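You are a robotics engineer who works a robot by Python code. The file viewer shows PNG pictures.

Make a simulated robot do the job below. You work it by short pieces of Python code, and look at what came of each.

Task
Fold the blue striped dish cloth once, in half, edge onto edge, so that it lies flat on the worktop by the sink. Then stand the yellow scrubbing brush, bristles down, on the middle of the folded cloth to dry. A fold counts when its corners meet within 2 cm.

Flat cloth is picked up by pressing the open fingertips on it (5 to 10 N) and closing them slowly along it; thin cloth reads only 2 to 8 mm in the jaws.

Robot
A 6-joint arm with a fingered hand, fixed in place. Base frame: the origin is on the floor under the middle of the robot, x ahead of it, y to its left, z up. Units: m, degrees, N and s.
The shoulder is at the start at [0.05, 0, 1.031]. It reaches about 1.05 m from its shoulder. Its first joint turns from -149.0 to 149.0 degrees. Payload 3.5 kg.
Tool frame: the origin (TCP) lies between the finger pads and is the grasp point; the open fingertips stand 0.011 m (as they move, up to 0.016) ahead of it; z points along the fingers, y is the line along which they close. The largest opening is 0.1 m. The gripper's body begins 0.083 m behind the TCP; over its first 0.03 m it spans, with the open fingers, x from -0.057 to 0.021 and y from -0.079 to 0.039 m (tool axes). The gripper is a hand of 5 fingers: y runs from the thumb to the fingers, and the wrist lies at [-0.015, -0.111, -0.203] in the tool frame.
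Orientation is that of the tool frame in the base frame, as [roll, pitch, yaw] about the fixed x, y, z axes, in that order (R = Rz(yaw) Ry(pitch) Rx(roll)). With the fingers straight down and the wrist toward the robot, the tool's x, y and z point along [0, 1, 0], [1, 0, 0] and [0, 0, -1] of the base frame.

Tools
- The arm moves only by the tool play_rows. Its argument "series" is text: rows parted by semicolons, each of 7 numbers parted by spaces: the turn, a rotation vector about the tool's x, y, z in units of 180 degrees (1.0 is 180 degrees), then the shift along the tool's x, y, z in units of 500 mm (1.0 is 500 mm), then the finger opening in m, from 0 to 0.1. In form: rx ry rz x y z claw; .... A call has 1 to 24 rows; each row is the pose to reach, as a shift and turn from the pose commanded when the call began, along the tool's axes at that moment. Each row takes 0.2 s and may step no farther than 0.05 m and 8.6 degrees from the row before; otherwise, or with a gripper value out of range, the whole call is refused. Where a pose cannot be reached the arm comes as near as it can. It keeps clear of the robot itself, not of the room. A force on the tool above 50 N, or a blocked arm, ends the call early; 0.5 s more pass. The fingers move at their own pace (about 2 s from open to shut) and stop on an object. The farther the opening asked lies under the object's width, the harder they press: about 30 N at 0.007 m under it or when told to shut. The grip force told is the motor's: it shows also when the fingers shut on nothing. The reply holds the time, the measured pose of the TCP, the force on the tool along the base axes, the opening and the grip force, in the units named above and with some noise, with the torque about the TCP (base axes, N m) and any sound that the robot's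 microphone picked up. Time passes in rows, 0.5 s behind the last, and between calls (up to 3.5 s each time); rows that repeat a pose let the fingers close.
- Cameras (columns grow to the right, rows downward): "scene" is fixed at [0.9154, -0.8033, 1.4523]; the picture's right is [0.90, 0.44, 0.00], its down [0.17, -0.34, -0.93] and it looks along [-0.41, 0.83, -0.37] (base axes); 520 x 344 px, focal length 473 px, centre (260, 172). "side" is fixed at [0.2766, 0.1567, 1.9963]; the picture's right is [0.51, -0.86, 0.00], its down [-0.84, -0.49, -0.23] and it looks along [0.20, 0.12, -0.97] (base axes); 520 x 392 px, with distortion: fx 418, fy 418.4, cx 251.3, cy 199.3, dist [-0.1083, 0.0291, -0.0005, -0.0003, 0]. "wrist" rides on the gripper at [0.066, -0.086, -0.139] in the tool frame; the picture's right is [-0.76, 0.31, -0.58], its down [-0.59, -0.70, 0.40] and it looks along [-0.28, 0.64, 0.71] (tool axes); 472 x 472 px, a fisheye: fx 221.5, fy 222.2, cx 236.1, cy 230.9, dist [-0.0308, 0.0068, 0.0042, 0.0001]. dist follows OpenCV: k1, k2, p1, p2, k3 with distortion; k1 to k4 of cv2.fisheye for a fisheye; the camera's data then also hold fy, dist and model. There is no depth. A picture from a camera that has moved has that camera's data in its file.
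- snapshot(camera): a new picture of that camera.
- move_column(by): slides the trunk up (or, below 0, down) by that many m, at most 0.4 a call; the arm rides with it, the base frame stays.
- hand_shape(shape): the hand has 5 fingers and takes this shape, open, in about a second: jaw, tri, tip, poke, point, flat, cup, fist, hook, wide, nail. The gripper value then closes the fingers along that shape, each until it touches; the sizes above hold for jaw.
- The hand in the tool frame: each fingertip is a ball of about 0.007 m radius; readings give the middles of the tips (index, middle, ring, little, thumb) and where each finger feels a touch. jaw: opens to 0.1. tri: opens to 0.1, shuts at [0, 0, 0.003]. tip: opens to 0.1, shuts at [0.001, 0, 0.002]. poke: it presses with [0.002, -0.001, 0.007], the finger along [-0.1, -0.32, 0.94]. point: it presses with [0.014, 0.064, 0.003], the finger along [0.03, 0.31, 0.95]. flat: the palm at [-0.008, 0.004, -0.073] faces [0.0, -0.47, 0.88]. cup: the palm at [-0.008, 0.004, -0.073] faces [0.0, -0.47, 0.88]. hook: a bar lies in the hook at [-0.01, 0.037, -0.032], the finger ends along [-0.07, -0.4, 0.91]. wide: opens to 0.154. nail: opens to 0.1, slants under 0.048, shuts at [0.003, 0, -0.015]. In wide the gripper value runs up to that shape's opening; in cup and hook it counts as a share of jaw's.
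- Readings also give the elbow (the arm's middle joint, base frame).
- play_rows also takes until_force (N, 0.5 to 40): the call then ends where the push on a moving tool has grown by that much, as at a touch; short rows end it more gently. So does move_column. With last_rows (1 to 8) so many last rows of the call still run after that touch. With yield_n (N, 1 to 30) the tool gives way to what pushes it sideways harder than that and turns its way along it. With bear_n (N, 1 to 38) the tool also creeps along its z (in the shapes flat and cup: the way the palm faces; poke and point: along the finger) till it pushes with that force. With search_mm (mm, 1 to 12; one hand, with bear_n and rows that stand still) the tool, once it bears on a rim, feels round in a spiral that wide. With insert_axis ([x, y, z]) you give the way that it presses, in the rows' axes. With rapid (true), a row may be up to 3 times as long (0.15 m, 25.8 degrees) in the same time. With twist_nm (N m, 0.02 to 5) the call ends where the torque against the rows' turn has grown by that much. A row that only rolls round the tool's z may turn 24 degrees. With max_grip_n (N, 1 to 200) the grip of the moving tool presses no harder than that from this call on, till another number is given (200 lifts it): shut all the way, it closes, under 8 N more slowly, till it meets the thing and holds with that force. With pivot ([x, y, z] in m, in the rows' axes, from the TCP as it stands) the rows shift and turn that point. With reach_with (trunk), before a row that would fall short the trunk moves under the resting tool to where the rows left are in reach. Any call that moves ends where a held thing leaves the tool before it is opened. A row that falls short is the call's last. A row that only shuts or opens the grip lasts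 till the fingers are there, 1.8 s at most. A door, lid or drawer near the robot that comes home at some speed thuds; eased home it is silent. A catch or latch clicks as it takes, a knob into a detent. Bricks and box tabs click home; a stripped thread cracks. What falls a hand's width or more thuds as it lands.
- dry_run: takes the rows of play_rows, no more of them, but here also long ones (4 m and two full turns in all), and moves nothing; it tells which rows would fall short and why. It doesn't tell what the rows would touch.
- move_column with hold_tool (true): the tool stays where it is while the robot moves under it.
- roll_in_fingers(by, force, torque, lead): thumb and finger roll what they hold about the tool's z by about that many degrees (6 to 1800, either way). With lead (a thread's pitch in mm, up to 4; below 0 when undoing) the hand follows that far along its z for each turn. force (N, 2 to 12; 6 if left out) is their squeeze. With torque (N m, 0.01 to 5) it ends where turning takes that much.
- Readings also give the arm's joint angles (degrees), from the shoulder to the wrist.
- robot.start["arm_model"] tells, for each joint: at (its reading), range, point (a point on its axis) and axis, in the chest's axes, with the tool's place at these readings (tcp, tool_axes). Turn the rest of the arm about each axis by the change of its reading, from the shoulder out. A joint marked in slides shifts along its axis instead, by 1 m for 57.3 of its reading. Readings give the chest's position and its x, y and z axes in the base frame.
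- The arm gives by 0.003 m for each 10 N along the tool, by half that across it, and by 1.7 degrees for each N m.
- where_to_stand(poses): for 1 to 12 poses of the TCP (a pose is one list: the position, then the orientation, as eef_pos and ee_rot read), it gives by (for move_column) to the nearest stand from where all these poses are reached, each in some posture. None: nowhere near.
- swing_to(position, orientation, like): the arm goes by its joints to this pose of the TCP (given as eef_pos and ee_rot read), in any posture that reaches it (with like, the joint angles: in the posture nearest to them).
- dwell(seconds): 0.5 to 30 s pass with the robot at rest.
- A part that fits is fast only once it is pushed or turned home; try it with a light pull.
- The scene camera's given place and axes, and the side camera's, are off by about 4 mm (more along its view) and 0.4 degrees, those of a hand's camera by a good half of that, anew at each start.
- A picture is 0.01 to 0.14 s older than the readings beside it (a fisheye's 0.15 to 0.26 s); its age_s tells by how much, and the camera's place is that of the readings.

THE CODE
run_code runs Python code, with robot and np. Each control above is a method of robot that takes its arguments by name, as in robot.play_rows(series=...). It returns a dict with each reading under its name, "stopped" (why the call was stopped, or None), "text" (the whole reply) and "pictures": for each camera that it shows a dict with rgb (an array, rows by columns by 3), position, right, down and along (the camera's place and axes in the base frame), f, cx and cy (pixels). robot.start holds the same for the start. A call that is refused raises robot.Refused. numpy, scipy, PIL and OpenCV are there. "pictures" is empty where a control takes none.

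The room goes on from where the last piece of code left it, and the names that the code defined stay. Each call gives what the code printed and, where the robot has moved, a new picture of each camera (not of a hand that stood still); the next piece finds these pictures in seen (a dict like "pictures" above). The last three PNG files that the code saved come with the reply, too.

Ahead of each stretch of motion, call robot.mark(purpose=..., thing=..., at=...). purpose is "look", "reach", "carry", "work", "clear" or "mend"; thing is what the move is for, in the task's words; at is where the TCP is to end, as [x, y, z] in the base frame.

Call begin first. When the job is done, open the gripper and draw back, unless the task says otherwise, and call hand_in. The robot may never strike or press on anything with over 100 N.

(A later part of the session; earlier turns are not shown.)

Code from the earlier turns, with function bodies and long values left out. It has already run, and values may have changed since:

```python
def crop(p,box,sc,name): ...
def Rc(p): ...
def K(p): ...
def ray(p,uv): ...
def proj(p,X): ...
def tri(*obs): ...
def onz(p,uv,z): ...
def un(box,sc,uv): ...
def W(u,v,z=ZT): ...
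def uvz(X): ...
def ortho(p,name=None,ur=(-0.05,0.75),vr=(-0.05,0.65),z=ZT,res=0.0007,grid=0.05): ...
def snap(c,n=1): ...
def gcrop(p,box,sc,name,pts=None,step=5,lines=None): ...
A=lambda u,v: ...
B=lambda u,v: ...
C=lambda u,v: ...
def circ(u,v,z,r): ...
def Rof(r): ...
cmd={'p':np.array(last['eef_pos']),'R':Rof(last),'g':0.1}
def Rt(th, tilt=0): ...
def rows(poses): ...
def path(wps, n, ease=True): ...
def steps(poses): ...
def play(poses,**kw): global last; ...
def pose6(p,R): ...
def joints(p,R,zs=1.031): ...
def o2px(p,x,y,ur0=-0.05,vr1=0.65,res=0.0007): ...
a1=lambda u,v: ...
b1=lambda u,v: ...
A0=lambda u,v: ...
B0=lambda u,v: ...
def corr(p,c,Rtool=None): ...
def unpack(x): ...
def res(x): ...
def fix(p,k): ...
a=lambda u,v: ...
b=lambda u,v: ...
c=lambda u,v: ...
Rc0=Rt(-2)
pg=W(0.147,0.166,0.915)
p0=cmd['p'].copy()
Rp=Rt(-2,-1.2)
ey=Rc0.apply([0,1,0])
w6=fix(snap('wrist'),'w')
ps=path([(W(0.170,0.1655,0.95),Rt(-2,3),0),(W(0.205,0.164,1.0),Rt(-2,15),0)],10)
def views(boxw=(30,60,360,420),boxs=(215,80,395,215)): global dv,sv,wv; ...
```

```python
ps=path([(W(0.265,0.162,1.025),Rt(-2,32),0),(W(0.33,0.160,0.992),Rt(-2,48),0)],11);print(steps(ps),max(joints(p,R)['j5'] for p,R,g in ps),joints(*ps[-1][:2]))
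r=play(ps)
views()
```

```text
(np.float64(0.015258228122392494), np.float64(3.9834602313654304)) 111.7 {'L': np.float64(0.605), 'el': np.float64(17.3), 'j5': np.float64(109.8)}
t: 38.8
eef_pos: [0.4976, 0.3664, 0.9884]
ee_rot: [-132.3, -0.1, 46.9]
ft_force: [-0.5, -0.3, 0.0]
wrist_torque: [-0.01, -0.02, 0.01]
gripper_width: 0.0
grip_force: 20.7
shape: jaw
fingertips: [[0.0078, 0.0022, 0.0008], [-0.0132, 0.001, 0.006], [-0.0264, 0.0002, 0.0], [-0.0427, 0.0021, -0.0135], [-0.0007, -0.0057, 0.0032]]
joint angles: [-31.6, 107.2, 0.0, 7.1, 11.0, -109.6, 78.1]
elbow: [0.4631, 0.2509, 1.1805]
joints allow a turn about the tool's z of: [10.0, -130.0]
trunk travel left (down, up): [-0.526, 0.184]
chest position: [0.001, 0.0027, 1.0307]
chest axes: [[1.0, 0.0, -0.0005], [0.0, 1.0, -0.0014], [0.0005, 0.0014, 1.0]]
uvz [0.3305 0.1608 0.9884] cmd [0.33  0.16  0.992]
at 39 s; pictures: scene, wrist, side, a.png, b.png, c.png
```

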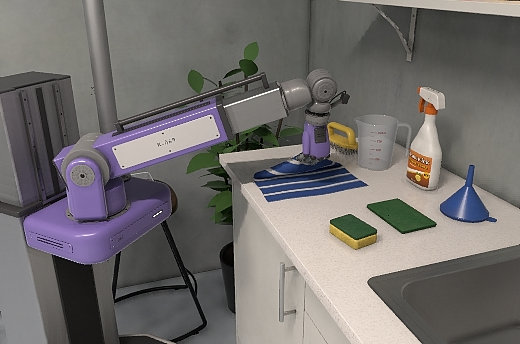

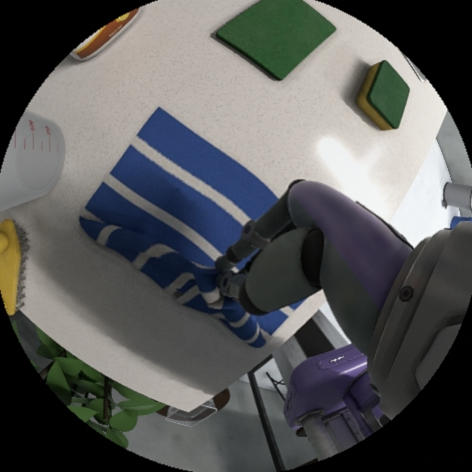

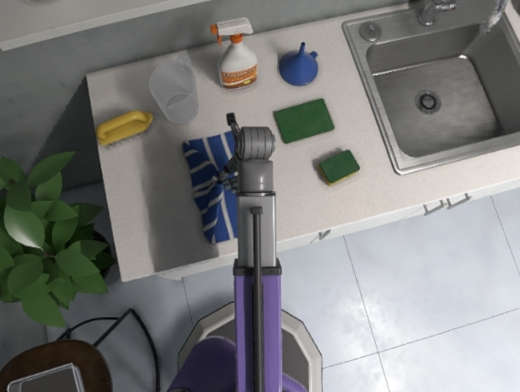

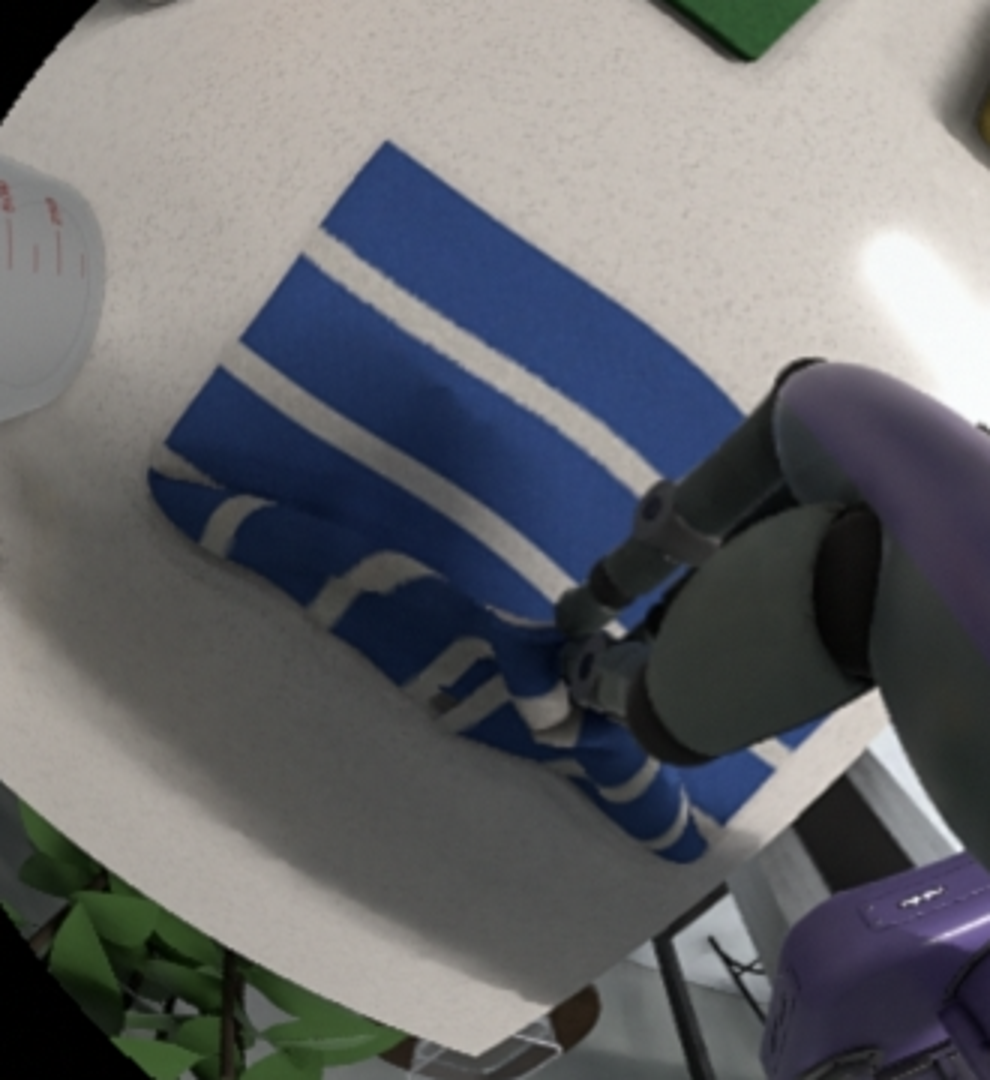

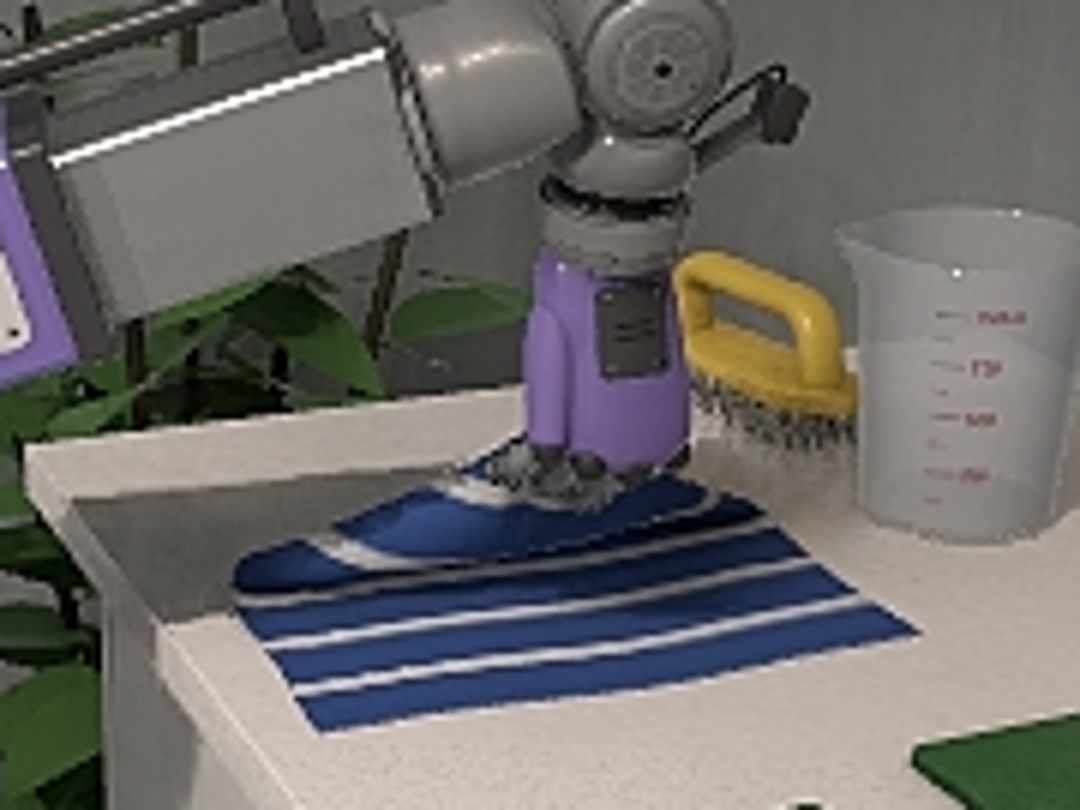

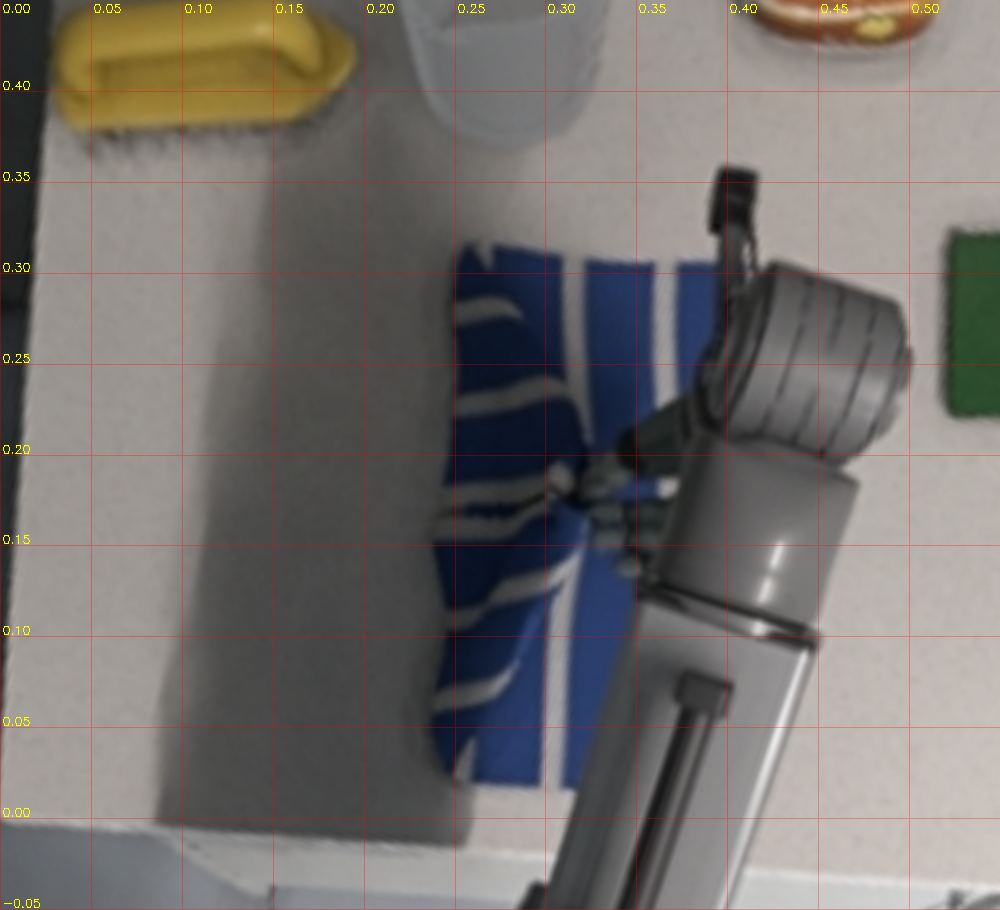

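```python
robot.mark(purpose='work',thing='blue striped dish cloth',at=list(map(float,W(0.368,0.157,0.938))))
ps=path([(W(0.357,0.158,0.965),Rt(-2,48),0),(W(0.368,0.157,0.938),Rt(-2,46),0)],7);print(steps(ps))
r=play(ps)
views()
```

```text
(np.float64(0.012162677577145769), np.float64(0.8516276703825929))
t: 40.7
eef_pos: [0.5232, 0.3387, 0.9348]
ee_rot: [-133.9, 0.1, 47.0]
ft_force: [0.2, 0.9, 0.0]
wrist_torque: [-0.01, -0.04, 0.02]
gripper_width: 0.0
grip_force: 19.7
shape: jaw
fingertips: [[0.0078, 0.0022, 0.0008], [-0.0132, 0.001, 0.006], [-0.0264, 0.0002, 0.0], [-0.0427, 0.0021, -0.0135], [-0.0007, -0.0057, 0.0032]]
joint angles: [-28.5, 102.1, 0.0, 6.7, 8.9, -104.8, 73.6]
elbow: [0.4756, 0.2339, 1.1368]
joints allow a turn about the tool's z of: [10.0, -130.0]
trunk travel left (down, up): [-0.526, 0.184]
chest position: [0.001, 0.0026, 1.0307]
chest axes: [[1.0, 0.0, -0.0006], [0.0, 1.0, -0.0014], [0.0006, 0.0014, 1.0]]
uvz [0.368  0.1567 0.9348] cmd [0.368 0.157 0.938]
at 41 s; pictures: scene, wrist, side, a.png, b.png, c.png
```

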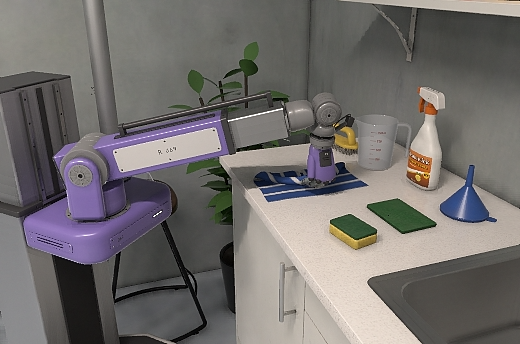

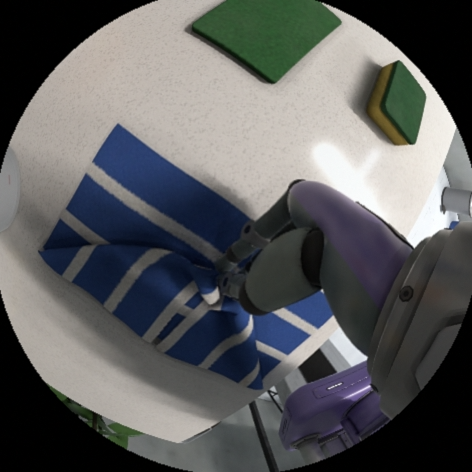

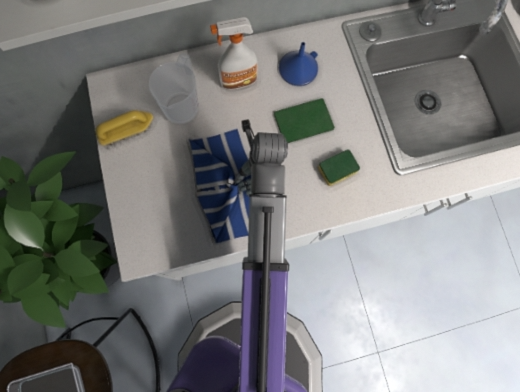

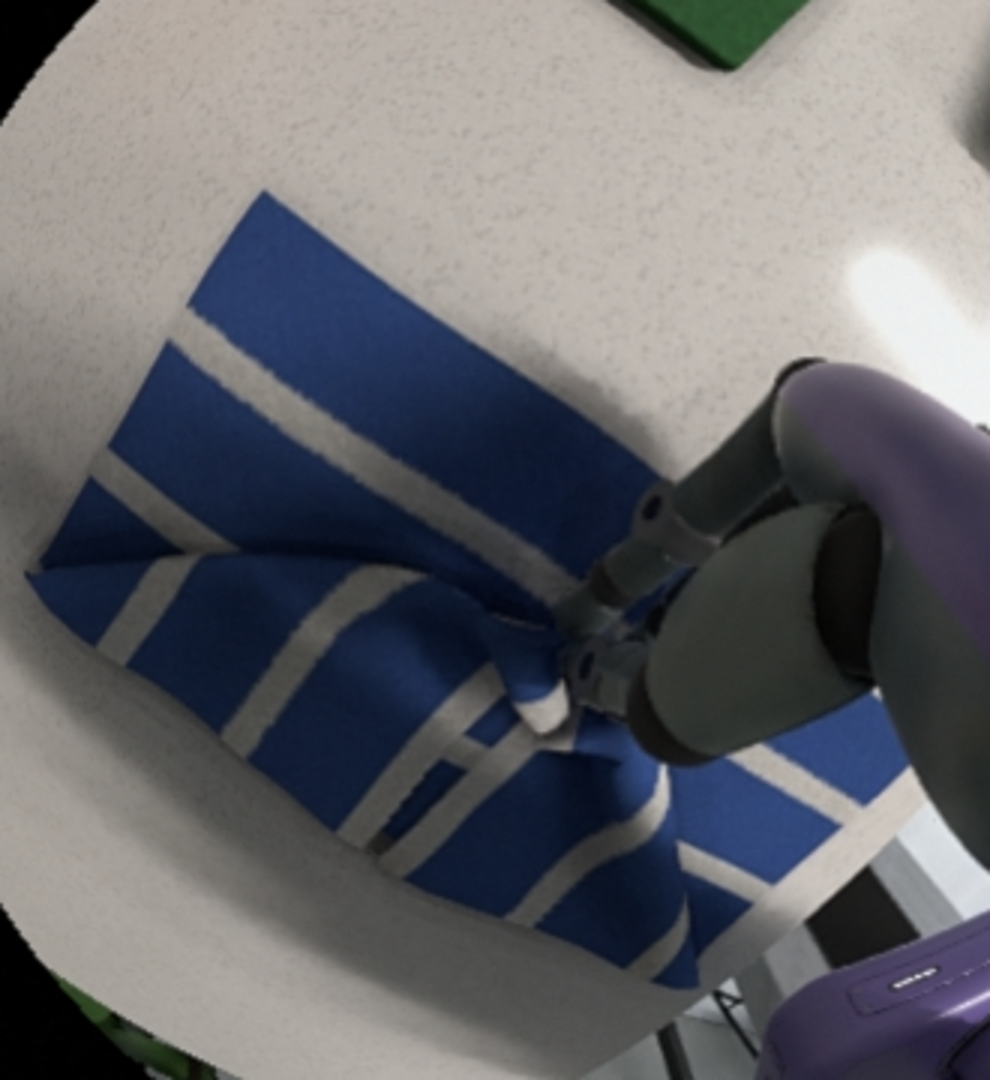

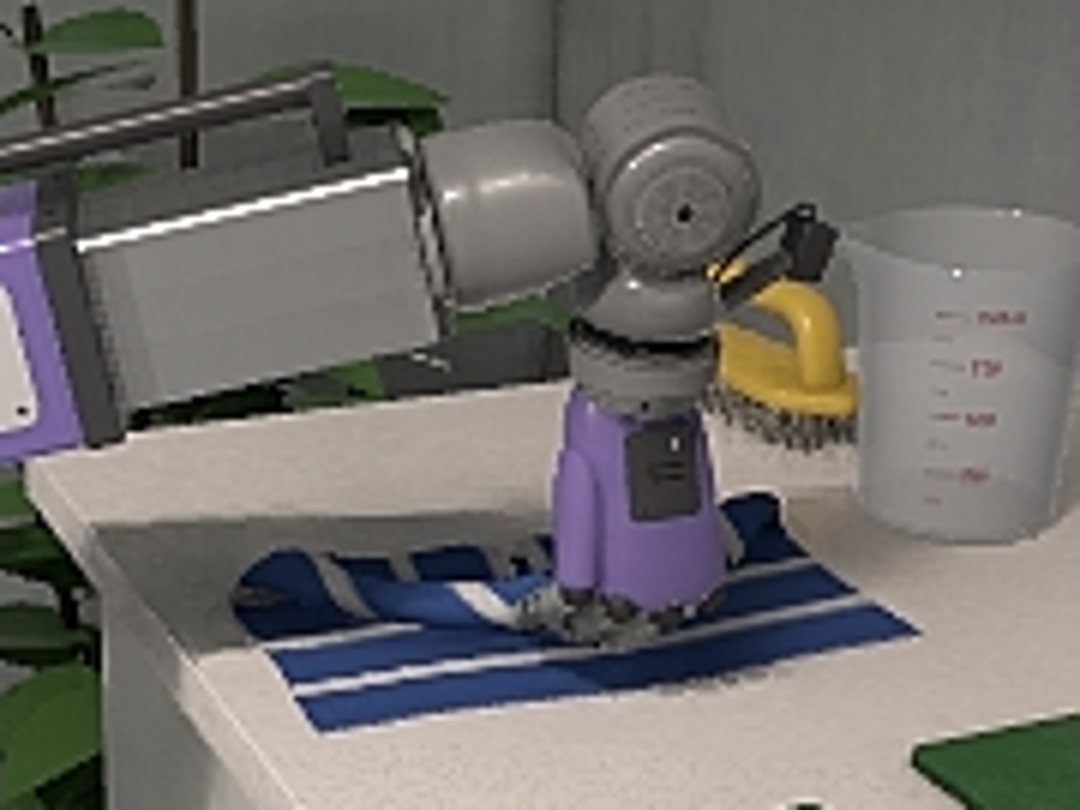

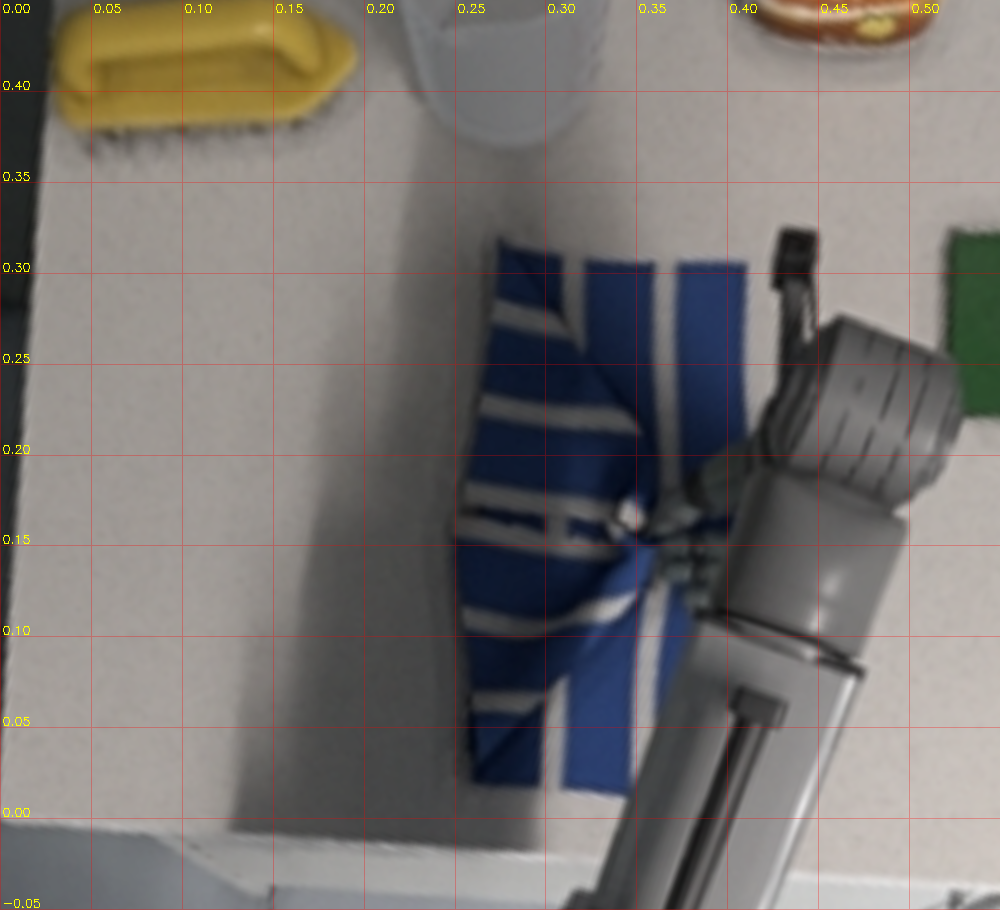

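```python
robot.mark(purpose='clear',thing='blue striped dish cloth',at=list(map(float,W(0.43,0.157,1.0))))
ps=[(W(0.368,0.157,0.940),Rt(-2,45),0.012),(W(0.369,0.157,0.943),Rt(-2,44),0.024),(W(0.373,0.157,0.947),Rt(-2,43),0.035),(W(0.382,0.157,0.953),Rt(-2,42),0.045),(W(0.396,0.157,0.962),Rt(-2,40),0.045),(W(0.411,0.157,0.974),Rt(-2,37),0.045),(W(0.424,0.157,0.988),Rt(-2,33),0.045),(W(0.43,0.157,1.0),Rt(-2,30),0.045)]
r=play(ps)
views()
```

```text
t: 42.9
eef_pos: [0.5717, 0.2985, 0.9976]
ee_rot: [-150.1, 0.2, 47.0]
ft_force: [0.0, -0.4, 0.0]
wrist_torque: [0.0, 0.0, 0.01]
gripper_width: 0.0425
grip_force: 0.1
shape: jaw
fingertips: [[0.0062, 0.0294, 0.0032], [-0.0106, 0.0287, 0.0042], [-0.0285, 0.0301, -0.0002], [-0.0436, 0.0322, -0.012], [-0.0003, -0.0309, 0.0028]]
joint angles: [-28.8, 108.6, 0.0, 8.0, -7.0, -106.4, 69.6]
elbow: [0.4797, 0.2353, 1.1986]
joints allow a turn about the tool's z of: [10.0, -120.0]
trunk travel left (down, up): [-0.526, 0.184]
chest position: [0.001, 0.0026, 1.0307]
chest axes: [[1.0, 0.0, -0.0006], [0.0, 1.0, -0.0014], [0.0006, 0.0014, 1.0]]
uvz [0.431  0.1581 0.9976] cmd [0.43  0.157 1.   ]
at 43 s; pictures: scene, wrist, side, a.png, b.png, c.png
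```

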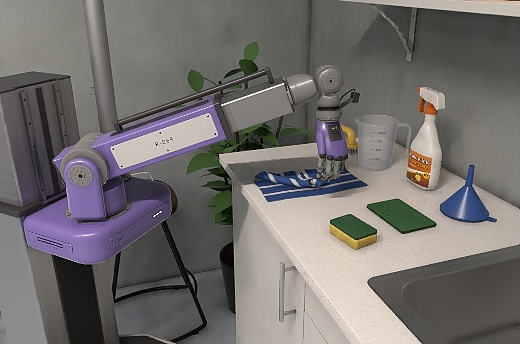

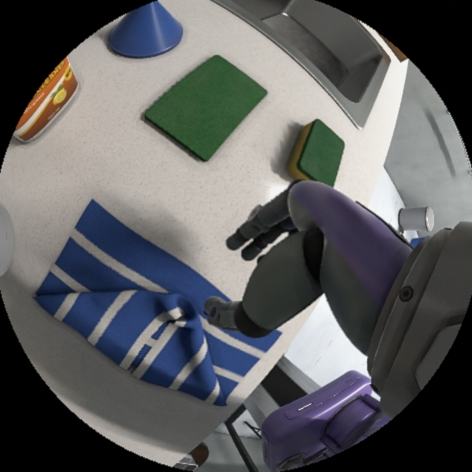

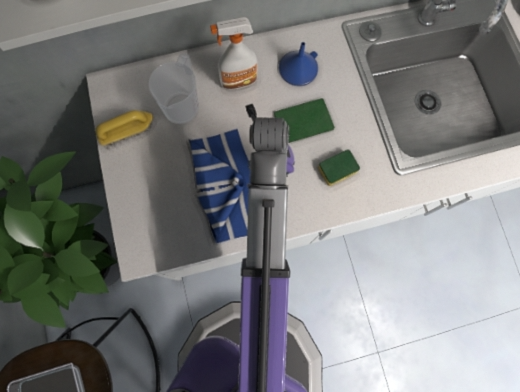

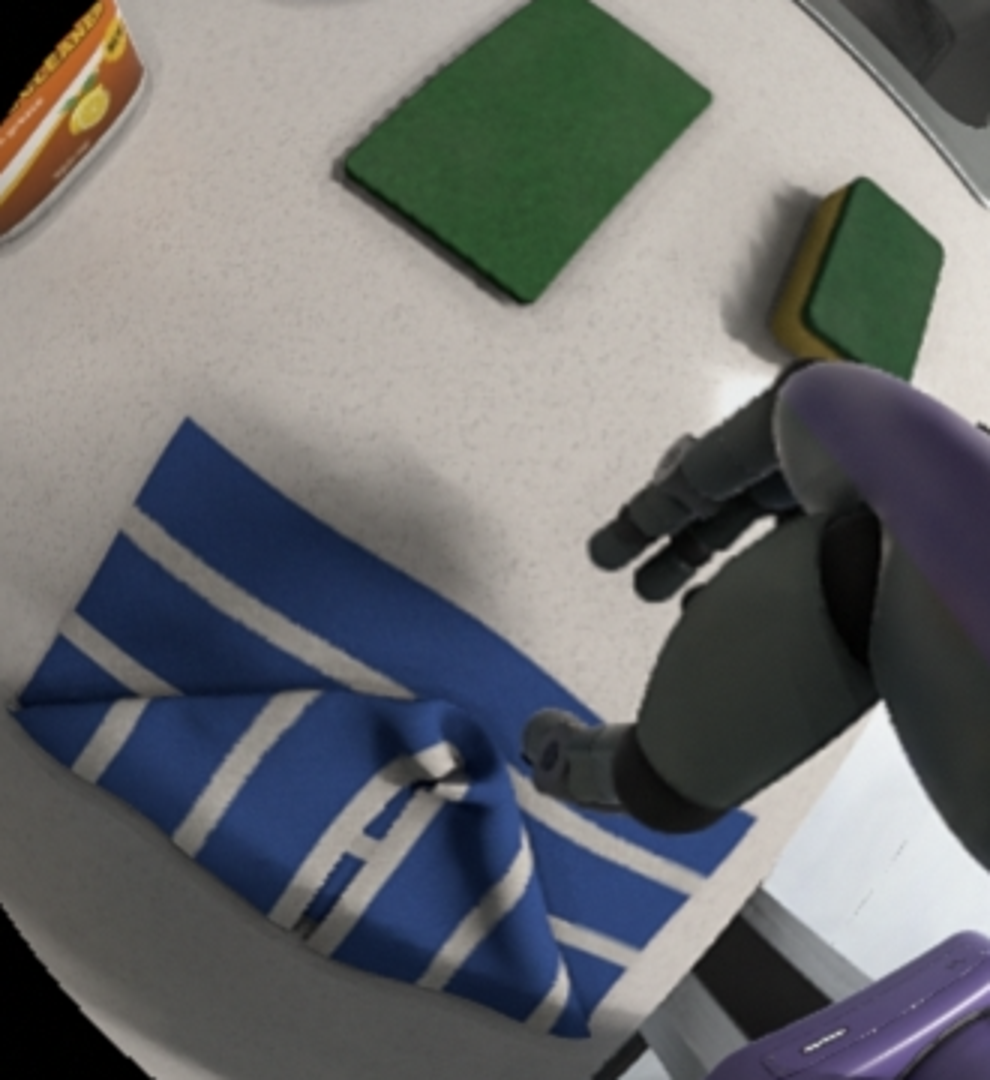

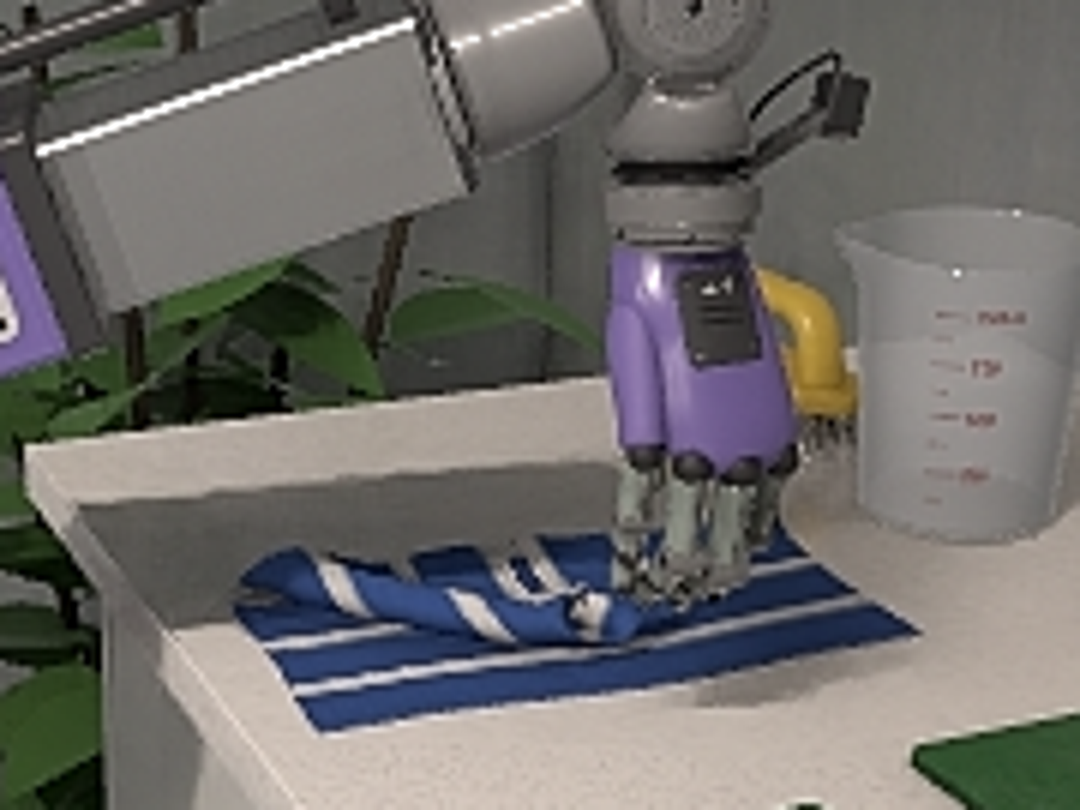

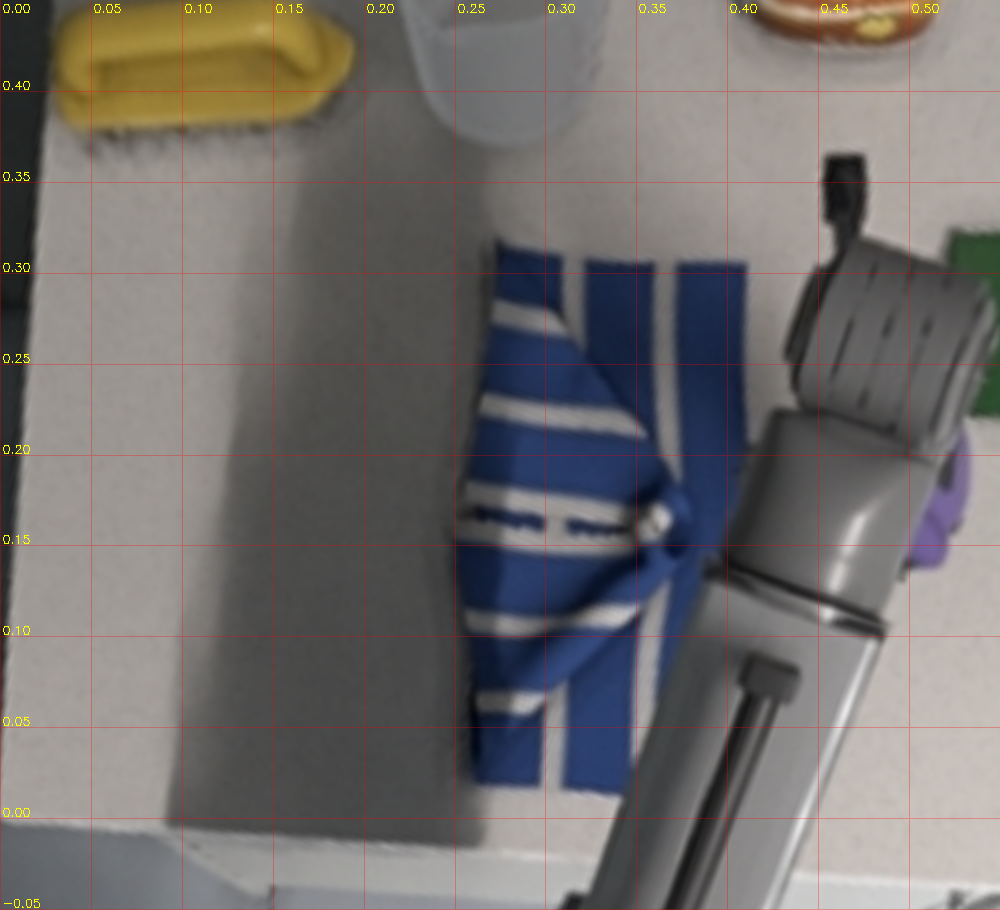

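```python
wv=fix(snap('wrist',4),'w');sv=fix(snap('scene',6),'sc');dv=fix(snap('side',6),'sd')
gcrop(wv,(25,265,245,420),5,'a.png');gcrop(sv,(248,155,348,205),11,'b.png');gcrop(dv,(180,125,260,250),8,'c.png')
print(uvz(wv['position']),uvz(sv['position']),uvz(dv['position']))
```

```text
[0.4296 0.2199 1.1576] [ 1.4122 -0.4467  1.4513] [ 0.3018 -0.1437  1.9992]
at 43 s; pictures: a.png, b.png, c.png
```

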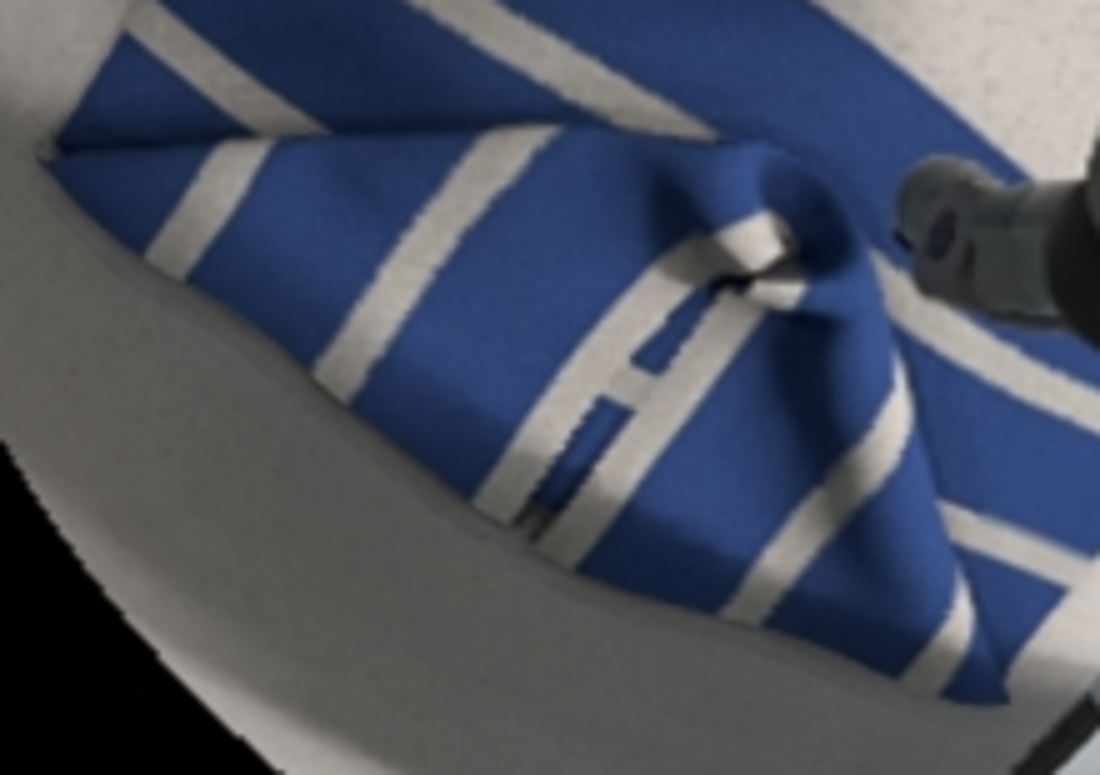

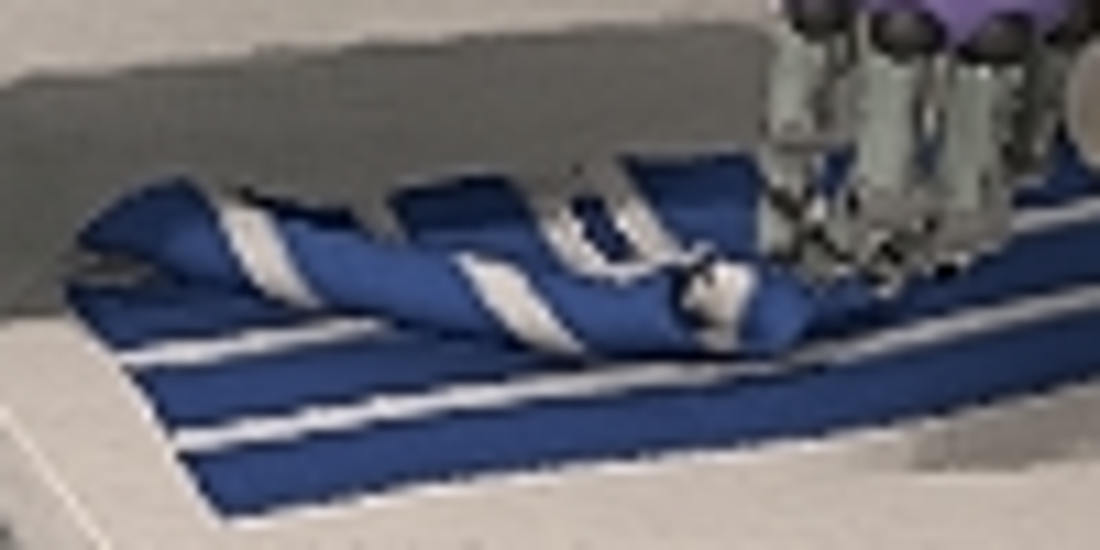

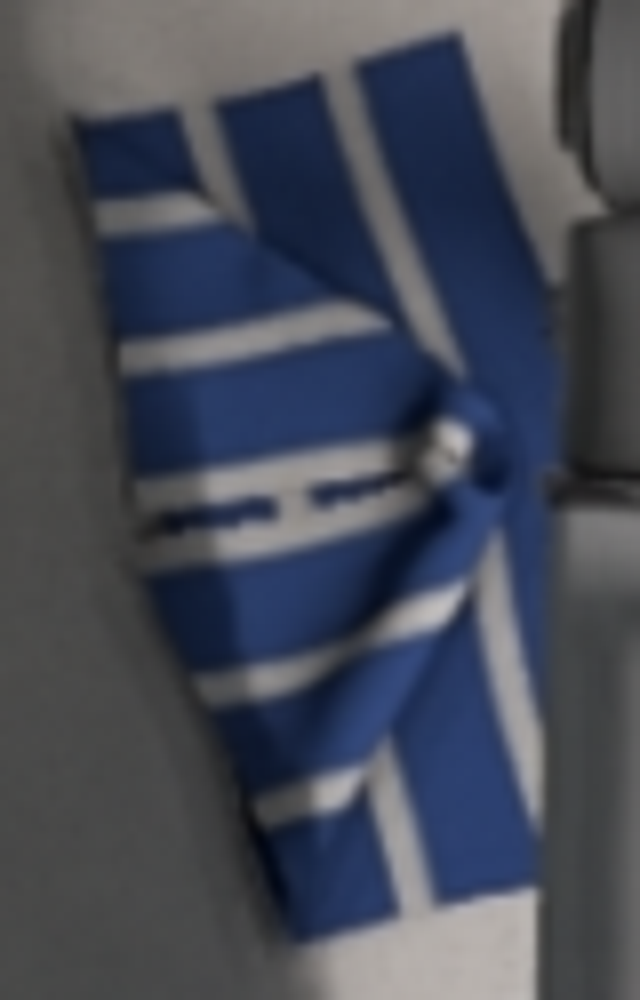

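```python
a=lambda u,v:un((25,265),5,(u,v)); b=lambda u,v:un((248,155),11,(u,v)); c=lambda u,v:un((180,125),8,(u,v))
for n,o in [('farflap corner(blue)',[(wv,a(470,498)),(sv,b(615,158)),(dv,c(133,482))]),
('nearflap corner(blue)',[(wv,a(578,570)),(sv,b(508,176)),(dv,c(145,578))]),
('near s1 a',[(wv,a(720,613)),(sv,b(388,192)),(dv,c(192,675))]),
('near s1 b',[(wv,a(762,625)),(sv,b(350,208)),(dv,c(208,710))]),
('near s2 a',[(wv,a(899,679)),(dv,c(250,803))]),
('near s2 b',[(wv,a(940,697)),(dv,c(265,830))]),
('far s1 a',[(wv,a(350,403)),(dv,c(120,378))]),
('far s1 b',[(wv,a(312,372)),(dv,c(116,345))]),
('far s2 a',[(wv,a(185,282)),(dv,c(100,238))]),
('far s2 b',[(wv,a(144,258)),(dv,c(95,205))]),
('far end',[(wv,a(45,158)),(dv,c(72,118))]),
('near end',[(wv,a(1005,703)),(dv,c(297,940)),(sv,b(78,245))]),
('H bar',[(wv,a(625,385)),(dv,c(293,502))]),
('nose white',[(wv,a(765,240)),(dv,c(447,450)),(sv,b(720,285))]),
('near s1 crest',[(wv,a(888,440)),(dv,c(420,612)),(sv,b(485,268))]),
('low s5 near',[(wv,a(1066,588)),(dv,c(400,915)),(sv,b(125,366))]),
]:
    X,e=tri(*o);print(n,uvz(X),e)
```

```text
farflap corner(blue) [0.2585 0.1817 0.9227] [0.0033, 0.0016, 0.0022]
nearflap corner(blue) [0.253  0.1499 0.9214] [0.0025, 0.0016, 0.0022]
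near s1 a [0.2586 0.1123 0.9245] [0.0032, 0.0012, 0.0026]
near s1 b [0.2598 0.1001 0.9229] [0.0024, 0.0011, 0.0022]
near s2 a [0.2639 0.063  0.9338] [0.0024, 0.0024]
near s2 b [0.2657 0.0522 0.9394] [0.002, 0.002]
far s1 a [0.2638 0.2191 0.9155] [0.0025, 0.0025]
far s1 b [0.2656 0.2308 0.9152] [0.0025, 0.0025]
far s2 a [0.2711 0.2673 0.9214] [0.002, 0.002]
far s2 b [0.2728 0.2778 0.9261] [0.0017, 0.0017]
far end [0.2738 0.3132 0.9203] [0.0016, 0.0016]
near end [0.2624 0.0205 0.9267] [0.001, 0.0021, 0.0016]
H bar [0.3066 0.1612 0.9108] [0.0018, 0.0018]
nose white [0.3623 0.1563 0.9316] [0.0038, 0.0034, 0.0007]
near s1 crest [0.3341 0.1057 0.9342] [0.0014, 0.0016, 0.0016]
low s5 near [0.2985 0.0182 0.9091] [0.0019, 0.0018, 0.0021]
at 43 s; pictures: none, as the robot has not moved
```

```python
R1=Rt(82)
robot.mark(purpose='mend',thing='blue striped dish cloth',at=list(map(float,W(0.272,0.201,0.925))))
ps=path([(W(0.35,0.185,0.995),Rt(38,14),0.04),(W(0.273,0.201,0.958),R1,0.036)],16);print(steps(ps),max(joints(p,R)['j5'] for p,R,g in ps),min(joints(p,R)['L'] for p,R,g in ps),joints(W(0.272,0.201,0.925),R1))
print(robot.dry_run(series=rows(ps+[(W(0.272,0.201,0.922),R1,0.036)]))['text'])
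print(joints(W(0.265,0.135,0.925),Rt(95)))
```

```text
(np.float64(0.0136303918611988), np.float64(7.20179046266653)) 106.0 0.516 {'L': np.float64(0.509), 'el': np.float64(11.0), 'j5': np.float64(64.1)}
every row is in reach
fingertips at the last pose, as now bent (base frame): [[0.498, 0.459, 0.916], [0.509, 0.446, 0.915], [0.521, 0.434, 0.919], [0.533, 0.424, 0.931], [0.457, 0.415, 0.917]]
{'L': np.float64(0.449), 'el': np.float64(12.5), 'j5': np.float64(66.3)}
at 43 s; pictures: scene, wrist, side
```

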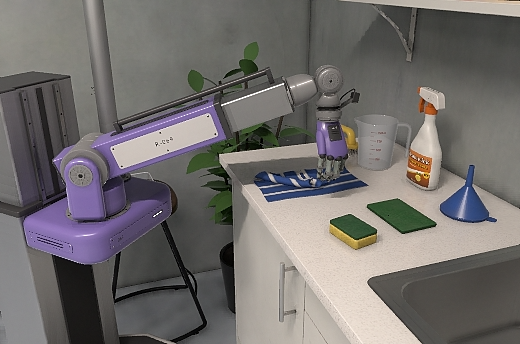

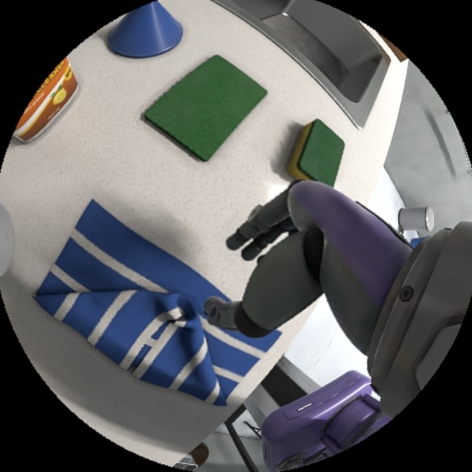

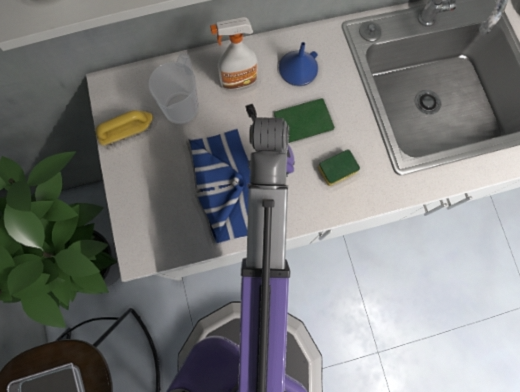

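```python
r=play(ps)
wv=fix(snap('wrist',3),'w');gcrop(wv,(110,170,350,410),4,'a.png')
sv=fix(snap('scene',3),'sc');gcrop(sv,(245,130,375,210),8,'b.png')
ortho(wv,'c.png',ur=(0.18,0.45),vr=(0.05,0.35),z=0.920,res=0.0003,grid=0.02)
```

```text
t: 46.7
eef_pos: [0.4802, 0.4332, 0.9549]
ee_rot: [179.9, 0.0, 131.0]
ft_force: [0.4, -1.0, 0.5]
wrist_torque: [0.02, -0.03, -0.03]
gripper_width: 0.0351
grip_force: 0.1
shape: jaw
fingertips: [[0.0055, 0.0253, 0.0041], [-0.0113, 0.0254, 0.0045], [-0.0267, 0.0263, -0.0001], [-0.0418, 0.0272, -0.0115], [0.0005, -0.0258, 0.0031]]
joint angles: [-44.2, 104.4, 0.0, 1.9, -2.1, -67.4, 3.4]
elbow: [0.3355, 0.2789, 1.1351]
joints allow a turn about the tool's z of: [100.0, -60.0]
trunk travel left (down, up): [-0.526, 0.184]
chest position: [0.0007, 0.0028, 1.0307]
chest axes: [[1.0, 0.0, -0.0003], [0.0, 1.0, -0.0016], [0.0003, 0.0016, 1.0]]
uvz [0.2735 0.1998 0.9549] cmd [0.273 0.201 0.958]
at 47 s; pictures: scene, wrist, side, a.png, b.png, c.png
```

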